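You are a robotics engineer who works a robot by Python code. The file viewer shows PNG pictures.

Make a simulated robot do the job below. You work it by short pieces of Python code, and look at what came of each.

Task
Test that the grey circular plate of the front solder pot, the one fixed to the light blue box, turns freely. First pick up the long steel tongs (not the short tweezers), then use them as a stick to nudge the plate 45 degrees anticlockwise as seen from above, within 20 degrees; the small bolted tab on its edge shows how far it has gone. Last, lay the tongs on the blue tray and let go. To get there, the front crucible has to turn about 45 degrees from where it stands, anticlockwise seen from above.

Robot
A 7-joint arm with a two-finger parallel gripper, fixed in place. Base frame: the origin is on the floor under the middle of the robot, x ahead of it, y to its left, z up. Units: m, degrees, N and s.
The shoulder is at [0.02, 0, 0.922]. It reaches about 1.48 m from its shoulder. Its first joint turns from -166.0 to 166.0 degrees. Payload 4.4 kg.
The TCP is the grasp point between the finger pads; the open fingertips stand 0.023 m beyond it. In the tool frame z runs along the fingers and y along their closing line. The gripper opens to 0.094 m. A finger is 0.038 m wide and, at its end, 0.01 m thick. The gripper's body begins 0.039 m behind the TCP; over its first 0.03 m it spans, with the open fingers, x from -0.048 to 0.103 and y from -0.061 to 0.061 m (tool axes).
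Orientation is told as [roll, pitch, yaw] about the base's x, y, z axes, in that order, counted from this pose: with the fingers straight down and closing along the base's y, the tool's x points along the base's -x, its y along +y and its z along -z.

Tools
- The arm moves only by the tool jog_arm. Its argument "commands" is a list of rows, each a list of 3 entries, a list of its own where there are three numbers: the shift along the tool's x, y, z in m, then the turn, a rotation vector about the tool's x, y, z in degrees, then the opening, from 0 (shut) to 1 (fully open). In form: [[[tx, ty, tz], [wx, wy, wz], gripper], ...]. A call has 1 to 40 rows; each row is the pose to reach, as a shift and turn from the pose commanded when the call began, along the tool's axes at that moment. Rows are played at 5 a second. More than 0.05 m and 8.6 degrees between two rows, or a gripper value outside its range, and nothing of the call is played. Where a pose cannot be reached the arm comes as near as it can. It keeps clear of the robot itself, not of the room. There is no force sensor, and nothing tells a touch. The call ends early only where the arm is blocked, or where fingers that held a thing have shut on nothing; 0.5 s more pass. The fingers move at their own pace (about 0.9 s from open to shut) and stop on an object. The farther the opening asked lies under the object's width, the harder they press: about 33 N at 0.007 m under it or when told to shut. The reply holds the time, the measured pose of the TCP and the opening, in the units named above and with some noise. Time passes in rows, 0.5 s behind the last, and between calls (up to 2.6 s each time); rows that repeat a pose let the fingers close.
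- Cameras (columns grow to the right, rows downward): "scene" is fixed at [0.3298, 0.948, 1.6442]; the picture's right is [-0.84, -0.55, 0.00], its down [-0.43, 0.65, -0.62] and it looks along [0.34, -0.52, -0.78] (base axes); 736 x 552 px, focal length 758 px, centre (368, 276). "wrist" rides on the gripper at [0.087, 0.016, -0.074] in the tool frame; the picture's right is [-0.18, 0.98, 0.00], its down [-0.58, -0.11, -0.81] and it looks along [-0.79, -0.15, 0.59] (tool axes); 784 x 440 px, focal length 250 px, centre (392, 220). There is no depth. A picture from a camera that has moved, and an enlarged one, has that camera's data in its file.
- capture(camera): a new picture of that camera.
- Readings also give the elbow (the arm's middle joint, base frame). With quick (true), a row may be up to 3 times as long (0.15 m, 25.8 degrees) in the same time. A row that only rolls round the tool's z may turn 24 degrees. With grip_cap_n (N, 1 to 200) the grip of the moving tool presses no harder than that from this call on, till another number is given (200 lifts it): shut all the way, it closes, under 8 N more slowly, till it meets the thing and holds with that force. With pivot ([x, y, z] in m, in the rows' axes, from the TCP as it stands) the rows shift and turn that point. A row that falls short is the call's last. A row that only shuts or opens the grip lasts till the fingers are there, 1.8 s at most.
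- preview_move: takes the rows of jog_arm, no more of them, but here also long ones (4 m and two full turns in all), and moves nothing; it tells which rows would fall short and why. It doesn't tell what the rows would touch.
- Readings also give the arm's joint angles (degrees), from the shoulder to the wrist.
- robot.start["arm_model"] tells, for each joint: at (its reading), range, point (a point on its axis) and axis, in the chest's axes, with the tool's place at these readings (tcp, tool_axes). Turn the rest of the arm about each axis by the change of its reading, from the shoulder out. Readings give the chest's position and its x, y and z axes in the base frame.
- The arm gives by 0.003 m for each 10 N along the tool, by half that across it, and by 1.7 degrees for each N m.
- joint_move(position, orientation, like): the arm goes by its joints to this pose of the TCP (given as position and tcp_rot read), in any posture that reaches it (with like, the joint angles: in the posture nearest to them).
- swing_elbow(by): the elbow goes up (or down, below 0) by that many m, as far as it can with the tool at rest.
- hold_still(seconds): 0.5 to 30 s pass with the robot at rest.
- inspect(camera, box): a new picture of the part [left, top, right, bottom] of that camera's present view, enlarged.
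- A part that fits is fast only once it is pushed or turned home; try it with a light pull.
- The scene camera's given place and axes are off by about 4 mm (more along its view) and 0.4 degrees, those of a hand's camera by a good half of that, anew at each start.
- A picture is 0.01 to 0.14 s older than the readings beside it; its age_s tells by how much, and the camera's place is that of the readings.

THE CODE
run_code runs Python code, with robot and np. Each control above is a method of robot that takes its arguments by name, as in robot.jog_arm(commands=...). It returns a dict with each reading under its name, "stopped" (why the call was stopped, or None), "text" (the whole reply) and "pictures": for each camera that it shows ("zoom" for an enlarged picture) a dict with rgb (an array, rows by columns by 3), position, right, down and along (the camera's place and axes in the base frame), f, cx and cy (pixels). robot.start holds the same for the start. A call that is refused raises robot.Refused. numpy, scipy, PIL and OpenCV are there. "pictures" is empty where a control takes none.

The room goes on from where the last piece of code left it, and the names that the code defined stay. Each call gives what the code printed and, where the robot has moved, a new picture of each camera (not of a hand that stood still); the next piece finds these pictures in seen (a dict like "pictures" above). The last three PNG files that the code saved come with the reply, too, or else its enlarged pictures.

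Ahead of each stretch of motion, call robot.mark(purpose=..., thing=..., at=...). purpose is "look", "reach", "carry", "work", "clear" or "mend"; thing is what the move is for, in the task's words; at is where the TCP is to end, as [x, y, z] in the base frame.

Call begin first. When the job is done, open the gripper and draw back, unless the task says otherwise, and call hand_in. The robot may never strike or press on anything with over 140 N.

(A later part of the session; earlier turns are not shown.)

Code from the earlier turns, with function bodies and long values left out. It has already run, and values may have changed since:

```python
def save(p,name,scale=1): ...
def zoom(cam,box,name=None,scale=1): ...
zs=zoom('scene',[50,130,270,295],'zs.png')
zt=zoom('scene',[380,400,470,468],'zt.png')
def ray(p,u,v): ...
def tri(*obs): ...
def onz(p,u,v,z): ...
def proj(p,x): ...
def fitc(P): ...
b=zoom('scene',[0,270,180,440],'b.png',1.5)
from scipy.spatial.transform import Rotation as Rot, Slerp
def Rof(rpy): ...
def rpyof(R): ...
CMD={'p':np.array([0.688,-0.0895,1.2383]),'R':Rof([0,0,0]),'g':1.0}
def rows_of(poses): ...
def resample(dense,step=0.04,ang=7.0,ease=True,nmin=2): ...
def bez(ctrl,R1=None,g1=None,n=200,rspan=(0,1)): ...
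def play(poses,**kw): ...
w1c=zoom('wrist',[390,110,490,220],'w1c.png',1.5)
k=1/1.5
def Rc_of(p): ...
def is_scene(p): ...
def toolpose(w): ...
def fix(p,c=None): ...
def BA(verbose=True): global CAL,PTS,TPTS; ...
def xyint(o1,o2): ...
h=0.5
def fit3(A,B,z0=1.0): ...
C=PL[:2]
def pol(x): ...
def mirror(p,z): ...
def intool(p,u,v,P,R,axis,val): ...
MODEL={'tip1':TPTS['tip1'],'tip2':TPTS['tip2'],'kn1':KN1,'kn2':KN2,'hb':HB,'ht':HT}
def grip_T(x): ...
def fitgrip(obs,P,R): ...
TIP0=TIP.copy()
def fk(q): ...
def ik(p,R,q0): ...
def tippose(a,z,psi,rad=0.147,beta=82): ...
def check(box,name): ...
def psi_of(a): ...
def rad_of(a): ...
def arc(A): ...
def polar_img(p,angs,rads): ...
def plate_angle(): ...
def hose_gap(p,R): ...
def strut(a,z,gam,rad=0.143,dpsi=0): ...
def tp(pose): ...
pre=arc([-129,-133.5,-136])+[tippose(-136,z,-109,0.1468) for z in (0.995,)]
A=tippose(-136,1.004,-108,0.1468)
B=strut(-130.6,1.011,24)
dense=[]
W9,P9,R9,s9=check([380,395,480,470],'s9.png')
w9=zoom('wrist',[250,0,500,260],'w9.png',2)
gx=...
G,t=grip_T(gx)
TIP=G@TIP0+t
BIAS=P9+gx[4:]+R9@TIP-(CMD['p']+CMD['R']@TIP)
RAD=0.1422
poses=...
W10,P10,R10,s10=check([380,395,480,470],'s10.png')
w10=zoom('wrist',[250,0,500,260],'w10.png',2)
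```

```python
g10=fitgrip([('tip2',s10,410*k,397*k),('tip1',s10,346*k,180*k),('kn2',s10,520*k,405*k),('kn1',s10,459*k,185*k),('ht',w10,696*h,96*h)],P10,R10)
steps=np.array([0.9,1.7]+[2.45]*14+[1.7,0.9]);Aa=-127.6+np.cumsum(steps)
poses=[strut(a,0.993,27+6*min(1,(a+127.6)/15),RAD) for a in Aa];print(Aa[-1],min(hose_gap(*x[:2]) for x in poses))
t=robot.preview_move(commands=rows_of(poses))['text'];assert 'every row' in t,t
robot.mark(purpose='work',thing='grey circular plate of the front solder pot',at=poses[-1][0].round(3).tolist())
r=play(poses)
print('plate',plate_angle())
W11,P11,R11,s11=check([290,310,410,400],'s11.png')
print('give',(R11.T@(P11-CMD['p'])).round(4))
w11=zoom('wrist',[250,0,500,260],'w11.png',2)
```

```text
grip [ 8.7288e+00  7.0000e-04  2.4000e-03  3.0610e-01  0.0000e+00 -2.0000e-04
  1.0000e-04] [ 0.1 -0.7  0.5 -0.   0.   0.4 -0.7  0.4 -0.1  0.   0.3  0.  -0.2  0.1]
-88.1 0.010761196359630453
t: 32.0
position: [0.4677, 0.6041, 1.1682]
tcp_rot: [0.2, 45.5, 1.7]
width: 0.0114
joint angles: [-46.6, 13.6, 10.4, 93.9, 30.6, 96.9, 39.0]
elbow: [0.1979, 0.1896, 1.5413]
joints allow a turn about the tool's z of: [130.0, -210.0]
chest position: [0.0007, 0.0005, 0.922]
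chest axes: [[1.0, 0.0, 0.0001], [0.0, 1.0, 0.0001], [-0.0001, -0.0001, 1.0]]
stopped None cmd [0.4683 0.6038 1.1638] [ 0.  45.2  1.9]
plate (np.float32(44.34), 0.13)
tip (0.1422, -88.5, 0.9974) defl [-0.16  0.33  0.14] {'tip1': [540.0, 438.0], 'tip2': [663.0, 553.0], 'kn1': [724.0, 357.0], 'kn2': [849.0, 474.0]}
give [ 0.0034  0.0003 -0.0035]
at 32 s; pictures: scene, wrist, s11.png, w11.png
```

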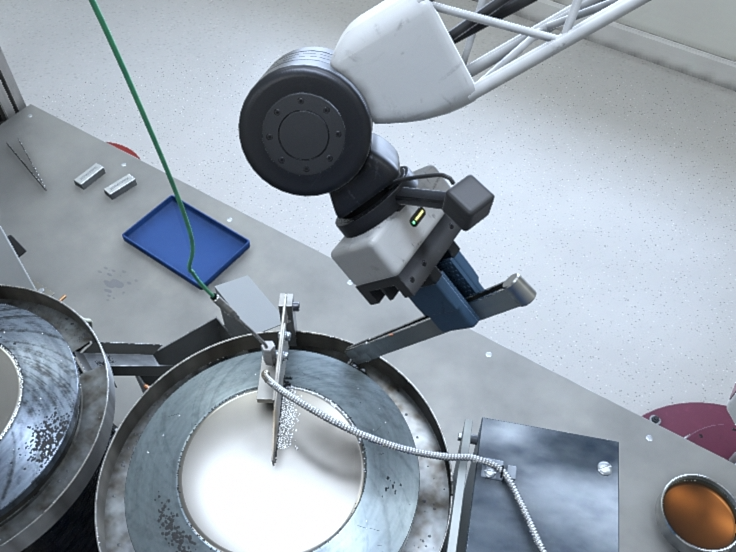

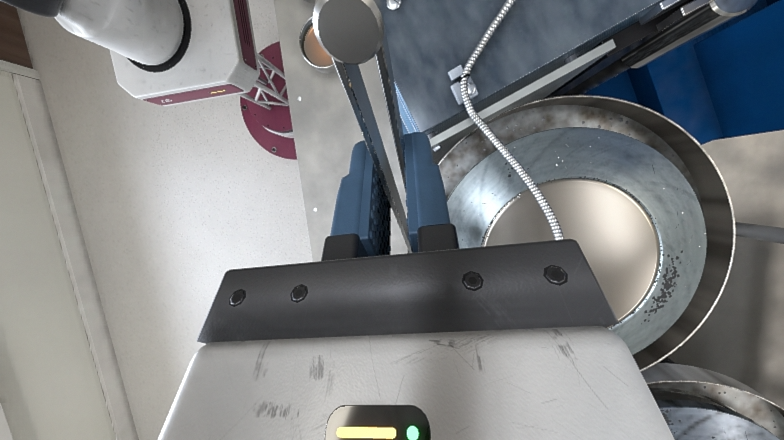

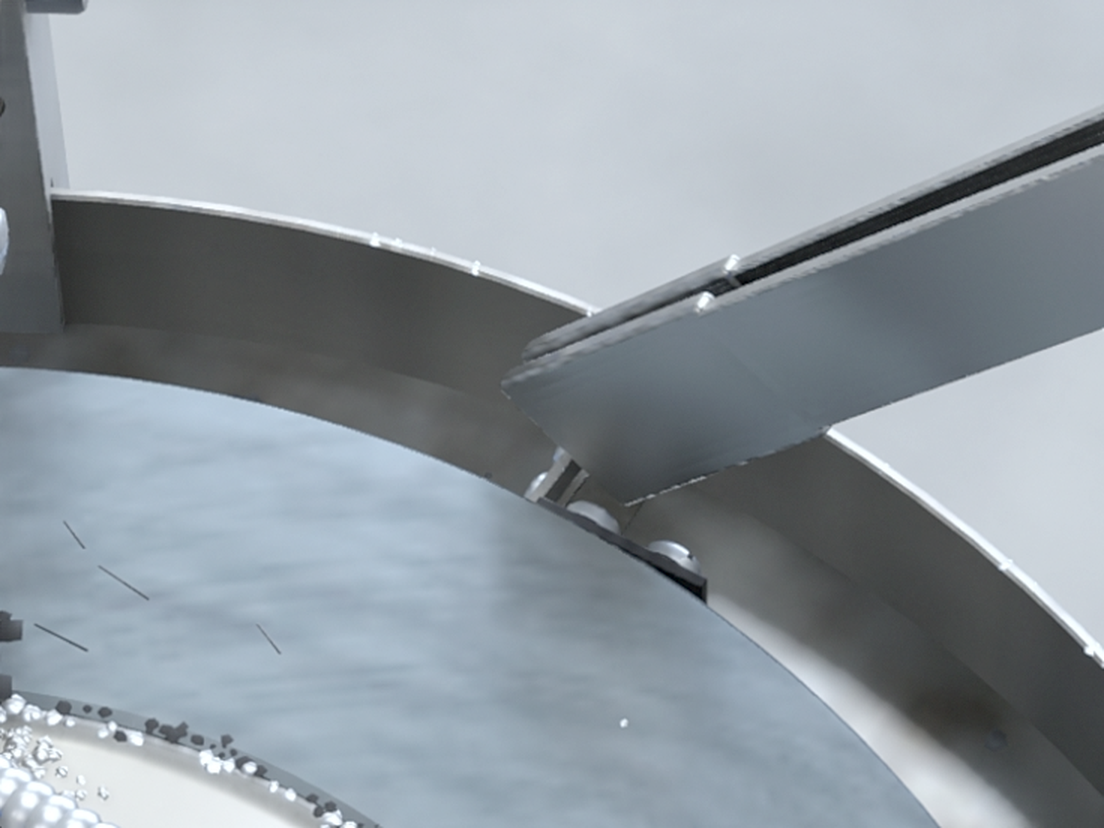

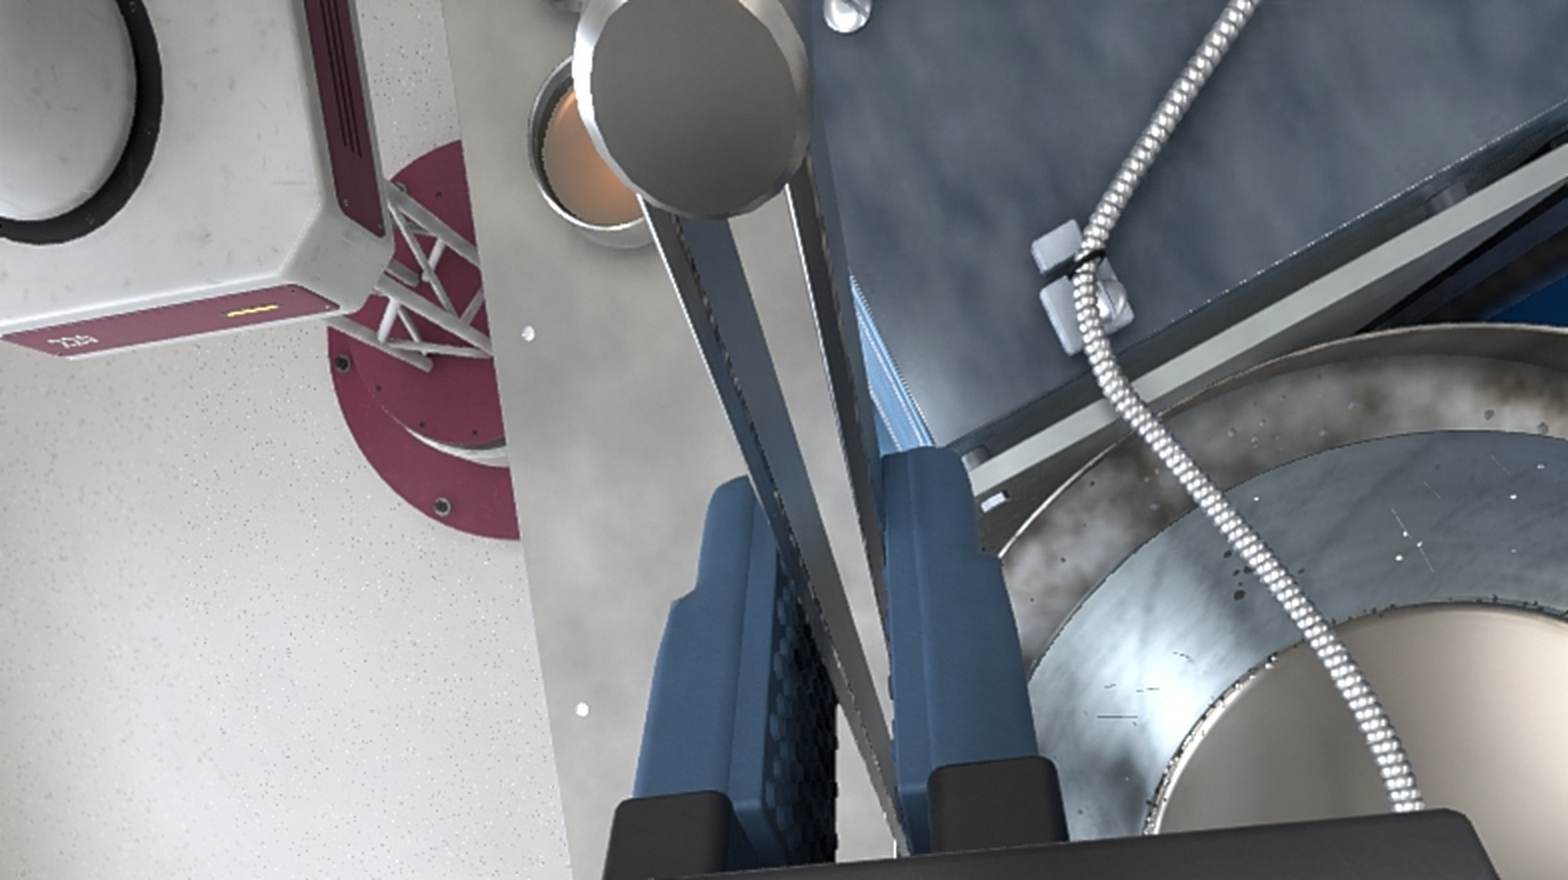

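```python
print('speck',pol(onz(fix(s11),624*k,722*k,PTS['d1'][2])),pol(PTS['d1']))
print('tab back',pol(onz(fix(s11),705*k,581*k,1.001)),pol(onz(fix(zt),325,462,1.001)))
gx=fitgrip([('tip2',s11,625*k,505*k),('tip1',s11,502*k,386*k),('kn2',s11,822*k,429*k),('kn1',s11,696*k,311*k),('ht',w11,693*h,96*h)],P11,R11)
G,t=grip_T(gx);TIP=G@TIP0+t
fzs=fix(zs)
print('bar foot',[onz(fzs,u,v,0.758) for u,v in ((209,233),(291,181),(183,214))])
print('bar top',[[onz(fzs,u,v,z) for u,v in ((203,214),(285,163))] for z in (0.768,0.771,0.774)])
print({n:PTS[n].round(4) for n in ('tr1','tr2','tr3','tr4','screw2','tipA','bin2','hood1')})
print('rim foot',onz(fzs,507,535,0.758),onz(fzs,246,369,0.758))
print('ctrl box',onz(fix(b),265*k,113*k,0.759))
```

```text
speck (0.1125, -99.0, 1.0081) (0.1127, -143.4, 1.0081)
tab back (0.1342, -95.5, 1.001) (0.1337, -140.0, 1.001)
grip [ 9.7836e+00  1.2000e-03  2.2000e-03  3.8040e-01  0.0000e+00 -2.0000e-04
  2.0000e-04] [-0.  -0.6  0.4 -0.  -0.6  0.4  0.2  0.3 -0.1  0.   0.4  0.  -0.2  0.2]
bar foot [array([1.1477, 0.4446, 0.758 ]), array([1.1395, 0.3964, 0.758 ]), array([1.1677, 0.4422, 0.758 ])]
bar top [[array([1.1501, 0.4425, 0.768 ]), array([1.1417, 0.395 , 0.768 ])], [array([1.1473, 0.4442, 0.771 ]), array([1.1389, 0.3968, 0.771 ])], [array([1.1445, 0.4459, 0.774 ]), array([1.1361, 0.3987, 0.774 ])]]
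{'tr1': array([1.06  , 0.3931, 0.7726]), 'tr2': array([0.8958, 0.4014, 0.7727]), 'tr3': array([1.0646, 0.4992, 0.7732]), 'tr4': array([0.8996, 0.506 , 0.7727]), 'screw2': array([0.9576, 0.3754, 0.7599]), 'tipA': array([0.8348, 0.4219, 0.7785]), 'bin2': array([0.7855, 0.5847, 0.7579]), 'hood1': array([0.752 , 0.5491, 0.9416])}
rim foot [0.9032 0.5062 0.758 ] [1.0695 0.4986 0.758 ]
ctrl box [1.0798 0.6299 0.759 ]
at 32 s; pictures: none, as the robot has not moved
```

```python
TC=np.mean([PTS[n] for n in ('tr1','tr2','tr3','tr4')],0);yaw=-2.6
def place_pose(dz):
    G,t=grip_T(gx);R=Rof([0,-gx[0],yaw]);mid=G@np.array([-0.056,0,0.0251])+t
    return TC+[0,0,dz]-R@mid,R
pg,Rg=place_pose(0.025)
ax=CMD['R']@G@np.array([1.,0,0])
start=dict(CMD)
first=[(CMD['p']+ax*d,CMD['R'],0.) for d in (0.006,0.02)]
CMD['p']=first[-1][0]
dense=bez([CMD['p']+[0.0,-0.05,0.04],[0.6,0.42,1.17],[0.91,0.45,1.0],pg],R1=Rg,rspan=(0.02,0.8))
CMD.update(start)
poses=first+resample(dense,step=0.042,ang=6.5)
obst={'post':[0.636,0.603,1.045],'tc':PTS['tc'],'hood':PTS['hood1'],'hoodn':[0.668,0.578,0.941]}
for p,R,g in poses: print(p.round(3),'tip',(p+R@TIP).round(3),{n:round(min(np.linalg.norm(p+R@np.array(x)-o) for x in (TIP,TIP/2,[0,0,0],[0,0,-.09],[0,0,-.177],[.095,.016,-.074])),3) for n,o in obst.items()})
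t=robot.preview_move(commands=rows_of(poses))['text'];assert 'every row' in t,t
robot.mark(purpose='carry',thing='long steel tongs',at=place_pose(0)[0].round(3).tolist())
r=play(poses)
W12,P12,R12,s12=check([90,160,290,310],'s12.png')
w12=zoom('wrist',[250,0,560,260],'w12.png',2)
```

```text
[0.465 0.604 1.169] tip [0.559 0.605 1.003] {'post': np.float64(0.088), 'tc': np.float64(0.165), 'hood': np.float64(0.211), 'hoodn': np.float64(0.129)}
[0.457 0.604 1.18 ] tip [0.55  0.605 1.015] {'post': np.float64(0.091), 'tc': np.float64(0.168), 'hood': np.float64(0.222), 'hoodn': np.float64(0.141)}
[0.458 0.595 1.186] tip [0.556 0.597 1.022] {'post': np.float64(0.084), 'tc': np.float64(0.168), 'hood': np.float64(0.218), 'hoodn': np.float64(0.14)}
[0.465 0.58  1.191] tip [0.574 0.581 1.035] {'post': np.float64(0.066), 'tc': np.float64(0.167), 'hood': np.float64(0.203), 'hoodn': np.float64(0.133)}
[0.487 0.554 1.191] tip [0.613 0.554 1.048] {'post': np.float64(0.054), 'tc': np.float64(0.166), 'hood': np.float64(0.175), 'hoodn': np.float64(0.122)}
[0.519 0.53  1.182] tip [0.659 0.529 1.053] {'post': np.float64(0.078), 'tc': np.float64(0.173), 'hood': np.float64(0.147), 'hoodn': np.float64(0.123)}
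[0.553 0.511 1.17 ] tip [0.703 0.509 1.052] {'post': np.float64(0.115), 'tc': np.float64(0.186), 'hood': np.float64(0.128), 'hoodn': np.float64(0.136)}
[0.588 0.496 1.154] tip [0.746 0.492 1.048] {'post': np.float64(0.126), 'tc': np.float64(0.204), 'hood': np.float64(0.121), 'hoodn': np.float64(0.158)}
[0.622 0.483 1.136] tip [0.787 0.479 1.041] {'post': np.float64(0.147), 'tc': np.float64(0.21), 'hood': np.float64(0.127), 'hoodn': np.float64(0.181)}
[0.657 0.473 1.117] tip [0.828 0.468 1.033] {'post': np.float64(0.15), 'tc': np.float64(0.221), 'hood': np.float64(0.143), 'hoodn': np.float64(0.187)}
[0.691 0.466 1.096] tip [0.867 0.46  1.022] {'post': np.float64(0.157), 'tc': np.float64(0.215), 'hood': np.float64(0.148), 'hoodn': np.float64(0.193)}
[0.725 0.46  1.073] tip [0.905 0.453 1.01 ] {'post': np.float64(0.165), 'tc': np.float64(0.215), 'hood': np.float64(0.15), 'hoodn': np.float64(0.187)}
[0.758 0.455 1.05 ] tip [0.941 0.448 0.997] {'post': np.float64(0.154), 'tc': np.float64(0.22), 'hood': np.float64(0.143), 'hoodn': np.float64(0.187)}
[0.79  0.452 1.024] tip [0.976 0.444 0.982] {'post': np.float64(0.151), 'tc': np.float64(0.232), 'hood': np.float64(0.133), 'hoodn': np.float64(0.188)}
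[0.821 0.45  0.997] tip [1.008 0.441 0.965] {'post': np.float64(0.158), 'tc': np.float64(0.249), 'hood': np.float64(0.133), 'hoodn': np.float64(0.169)}
[0.85  0.449 0.968] tip [1.039 0.44  0.947] {'post': np.float64(0.173), 'tc': np.float64(0.271), 'hood': np.float64(0.116), 'hoodn': np.float64(0.157)}
[0.876 0.45  0.936] tip [1.065 0.44  0.918] {'post': np.float64(0.196), 'tc': np.float64(0.297), 'hood': np.float64(0.096), 'hoodn': np.float64(0.158)}
[0.899 0.45  0.902] tip [1.088 0.44  0.884] {'post': np.float64(0.222), 'tc': np.float64(0.324), 'hood': np.float64(0.09), 'hoodn': np.float64(0.166)}
[0.916 0.452 0.865] tip [1.105 0.442 0.847] {'post': np.float64(0.25), 'tc': np.float64(0.354), 'hood': np.float64(0.098), 'hoodn': np.float64(0.178)}
[0.923 0.453 0.839] tip [1.112 0.442 0.821] {'post': np.float64(0.269), 'tc': np.float64(0.37), 'hood': np.float64(0.11), 'hoodn': np.float64(0.188)}
[0.925 0.453 0.825] tip [1.114 0.443 0.807] {'post': np.float64(0.277), 'tc': np.float64(0.376), 'hood': np.float64(0.118), 'hoodn': np.float64(0.193)}
t: 36.6
position: [0.924, 0.4538, 0.8257]
tcp_rot: [0.0, -9.8, -2.5]
width: 0.0114
joint angles: [-27.5, 34.7, 16.1, 80.6, -7.7, 40.3, 35.5]
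elbow: [0.4489, 0.2269, 1.377]
joints allow a turn about the tool's z of: [130.0, -200.0]
chest position: [0.0008, 0.0005, 0.922]
chest axes: [[1.0, 0.0, 0.0], [0.0, 1.0, 0.0], [0.0, 0.0, 1.0]]
stopped None cmd [0.9249 0.4528 0.8253] [ 0.  -9.8 -2.6]
tip (0.6395, -28.4, 0.8079) defl [ 0.05 -0.14 -0.07] {'tip1': [145.0, 123.0], 'tip2': [162.0, 171.0], 'kn1': [253.0, 193.0], 'kn2': [268.0, 238.0]}
at 37 s; pictures: scene, wrist, s12.png, w12.png
```

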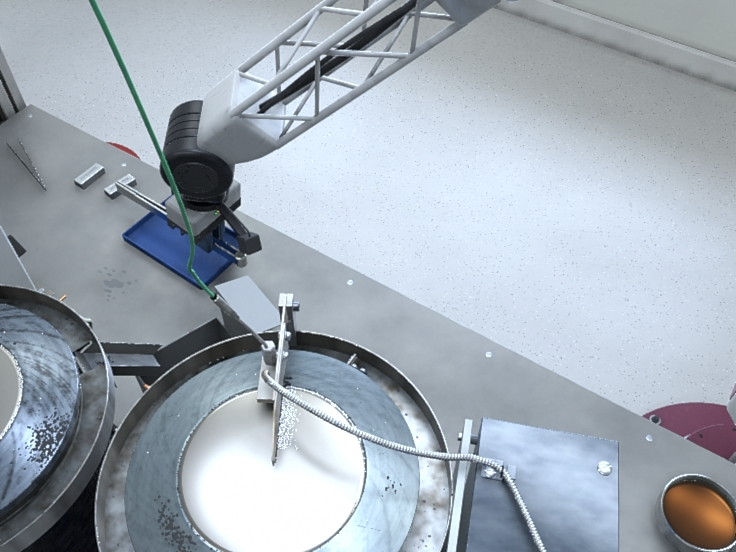

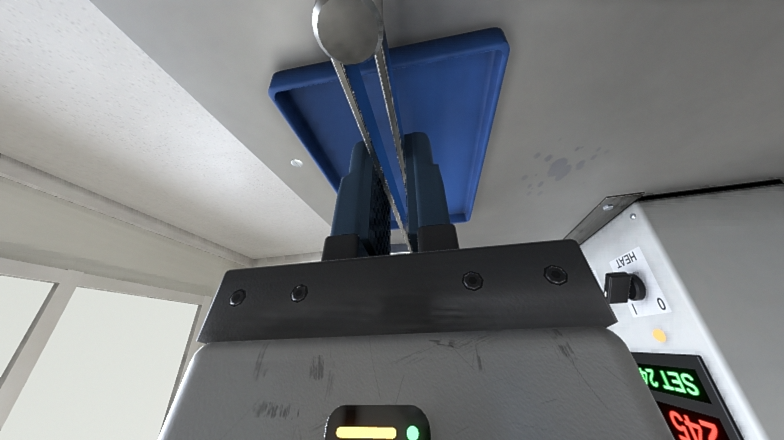

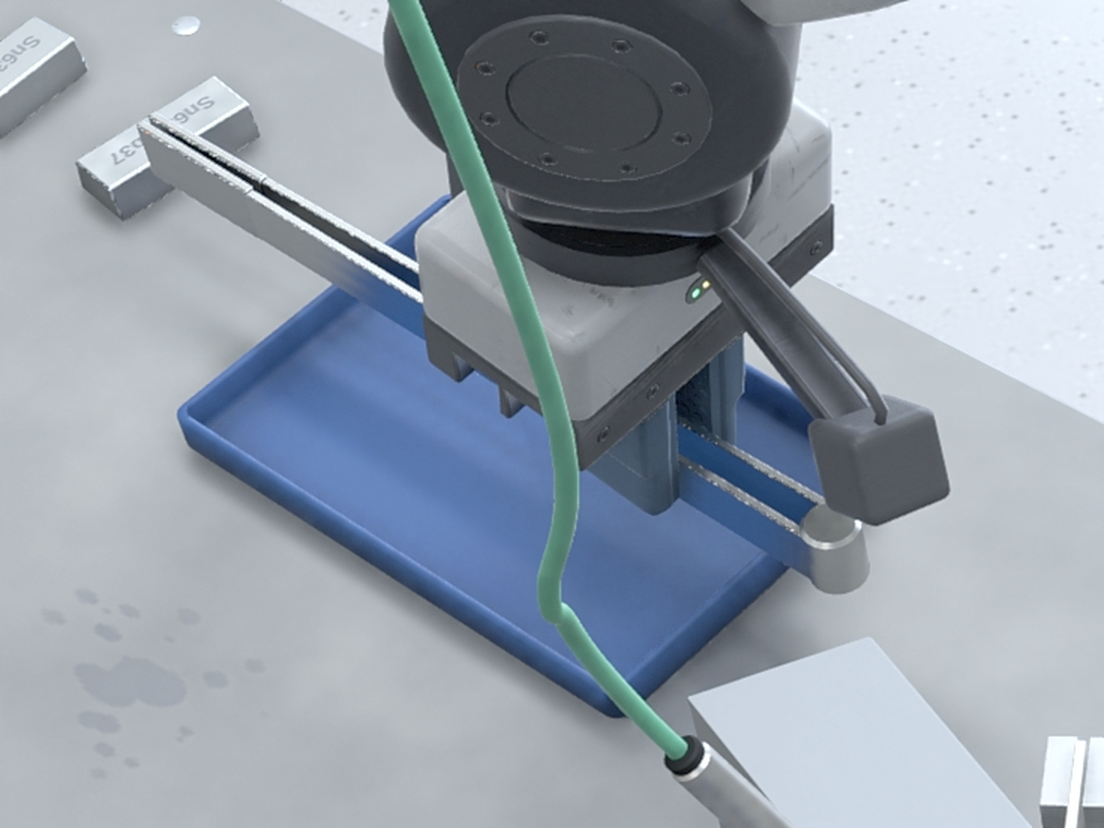

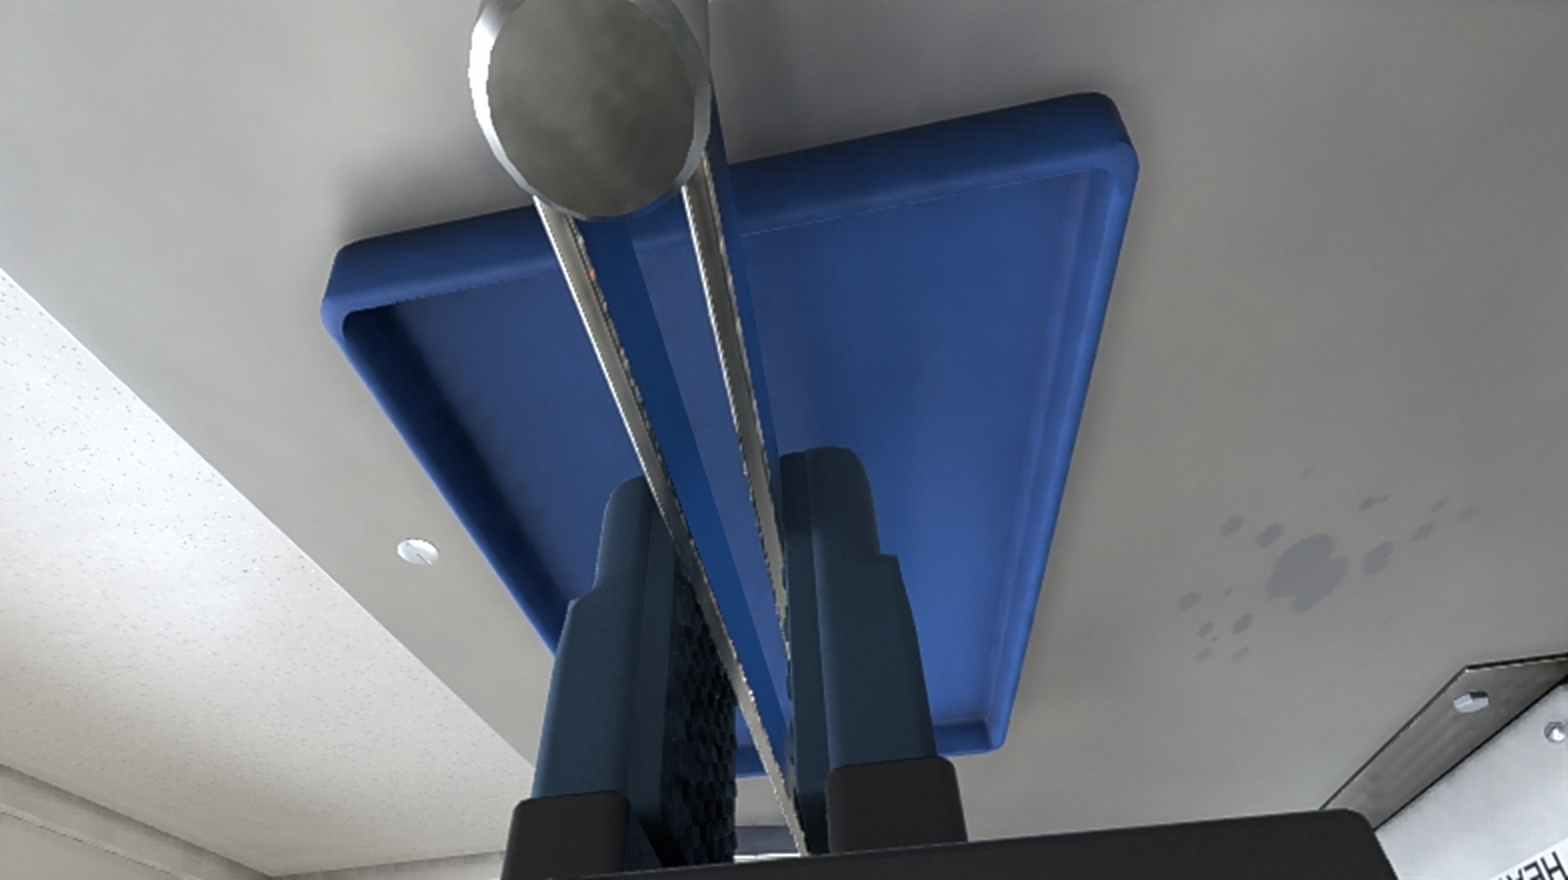

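```python
a1=tri((fix(zs),665,371),(fix(w12),336*h,312*h),(fix(w1c),459*k,337*k));a2=tri((fix(zs),508,518),(fix(w12),1120*h,162*h),(fix(w1c),781*k,302*k))
print(a1,a2)
dz=float(np.clip((a1[0][2]+a2[0][2])/2-TC[2],-0.002,0.002))
pg,Rg=place_pose(dz+0.0002)
robot.mark(purpose='carry',thing='long steel tongs',at=pg.round(3).tolist())
r=play(resample(bez([pg]),step=0.01))
back=pg+[-0.04,-0.13,0.24]
robot.mark(purpose='clear',thing='long steel tongs',at=back.round(3).tolist())
op=[(pg,Rg,g) for g in (0.2,0.36,0.52)]
g0=CMD['g'];CMD['g']=0.52
up=resample(bez([pg+[0,0,0.13],back],g1=0.8),step=0.04);CMD['g']=g0
r=play(op+up)
s13=zoom('scene',[90,160,290,310],'s13.png',1.5)
s14=zoom('scene',[290,310,410,400],'s14.png',1.5)
```

```text
(array([0.8971, 0.4009, 0.7712]), [0.0004, 0.0003, 0.0001]) (array([0.9004, 0.5061, 0.773 ]), [0.001, 0.0014, 0.0009])
t: 37.8
position: [0.9248, 0.4536, 0.8013]
tcp_rot: [0.0, -9.7, -2.5]
width: 0.0114
joint angles: [-27.4, 35.6, 16.8, 80.5, -7.8, 38.8, 35.6]
elbow: [0.4571, 0.2276, 1.3657]
joints allow a turn about the tool's z of: [130.0, -200.0]
chest position: [0.0008, 0.0005, 0.922]
chest axes: [[1.0, 0.0, 0.0], [0.0, 1.0, 0.0], [0.0, 0.0, 1.0]]
stopped None cmd [0.9249 0.4528 0.7998] [ 0.  -9.8 -2.6]
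t: 42.1
position: [0.885, 0.323, 1.0414]
tcp_rot: [0.2, -9.9, -2.6]
width: 0.0757
joint angles: [-21.2, 19.2, 13.8, 88.3, -5.0, 49.6, 26.6]
elbow: [0.3315, 0.1201, 1.4965]
joints allow a turn about the tool's z of: [140.0, -200.0]
chest position: [0.0008, 0.0005, 0.922]
chest axes: [[1.0, -0.0001, 0.0], [0.0001, 1.0, 0.0], [0.0, 0.0, 1.0]]
stopped None cmd [0.8849 0.3228 1.0398] [ 0.  -9.8 -2.6]
at 42 s; pictures: scene, wrist, s13.png, s14.png
```

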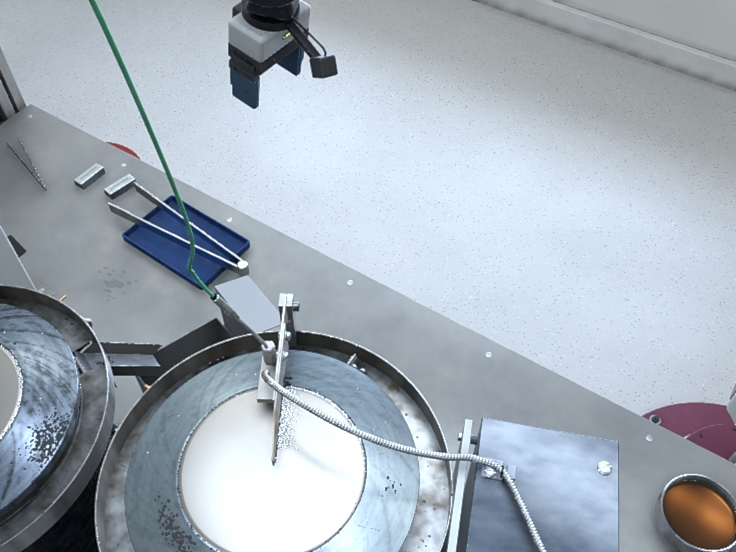

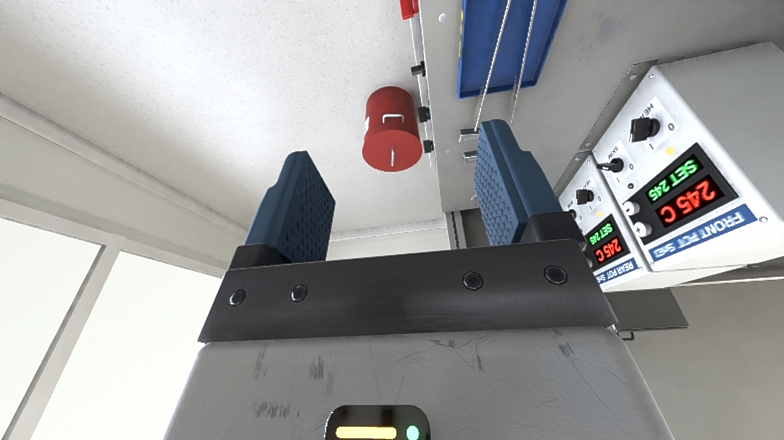

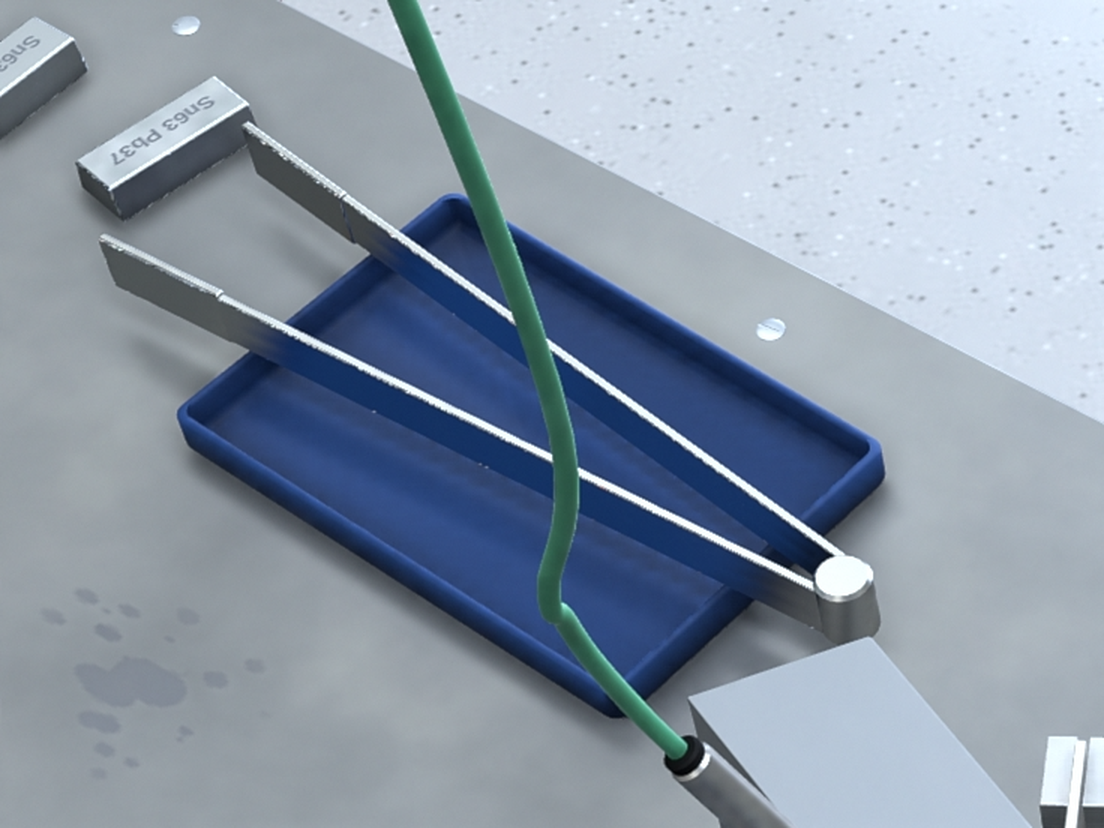

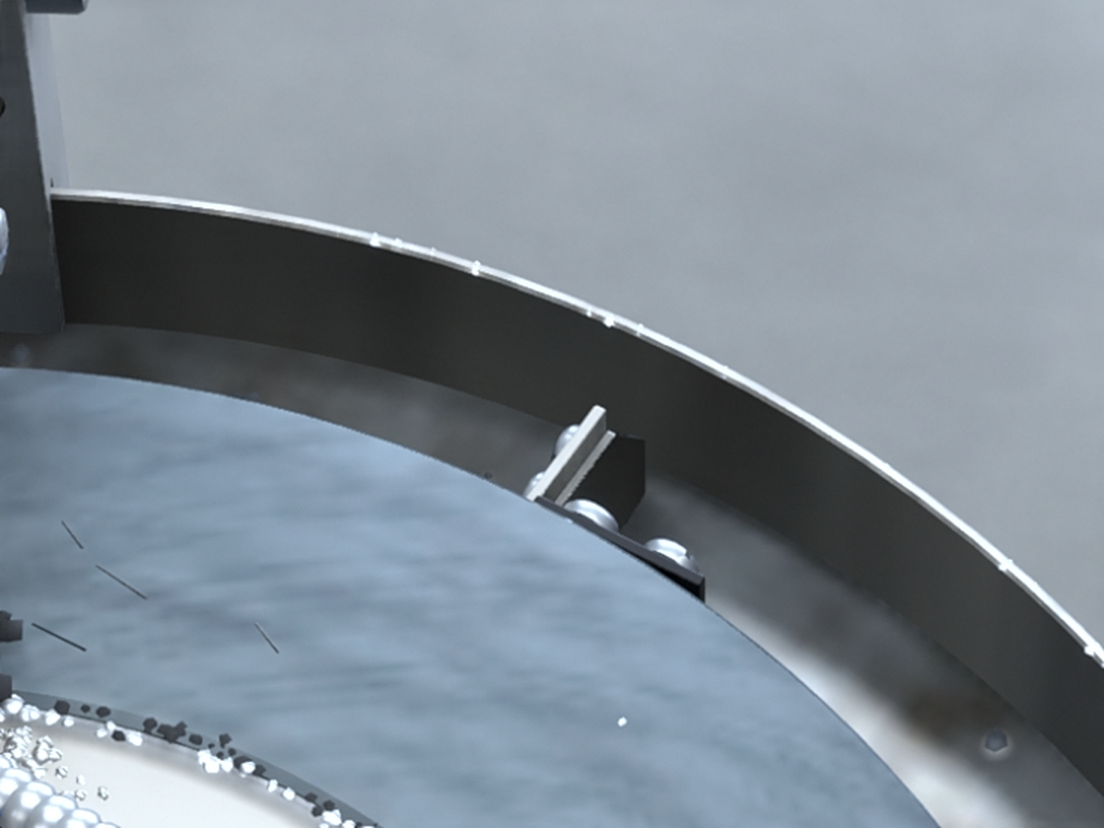

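Request:
hand_in()

```text
Handed in.
```

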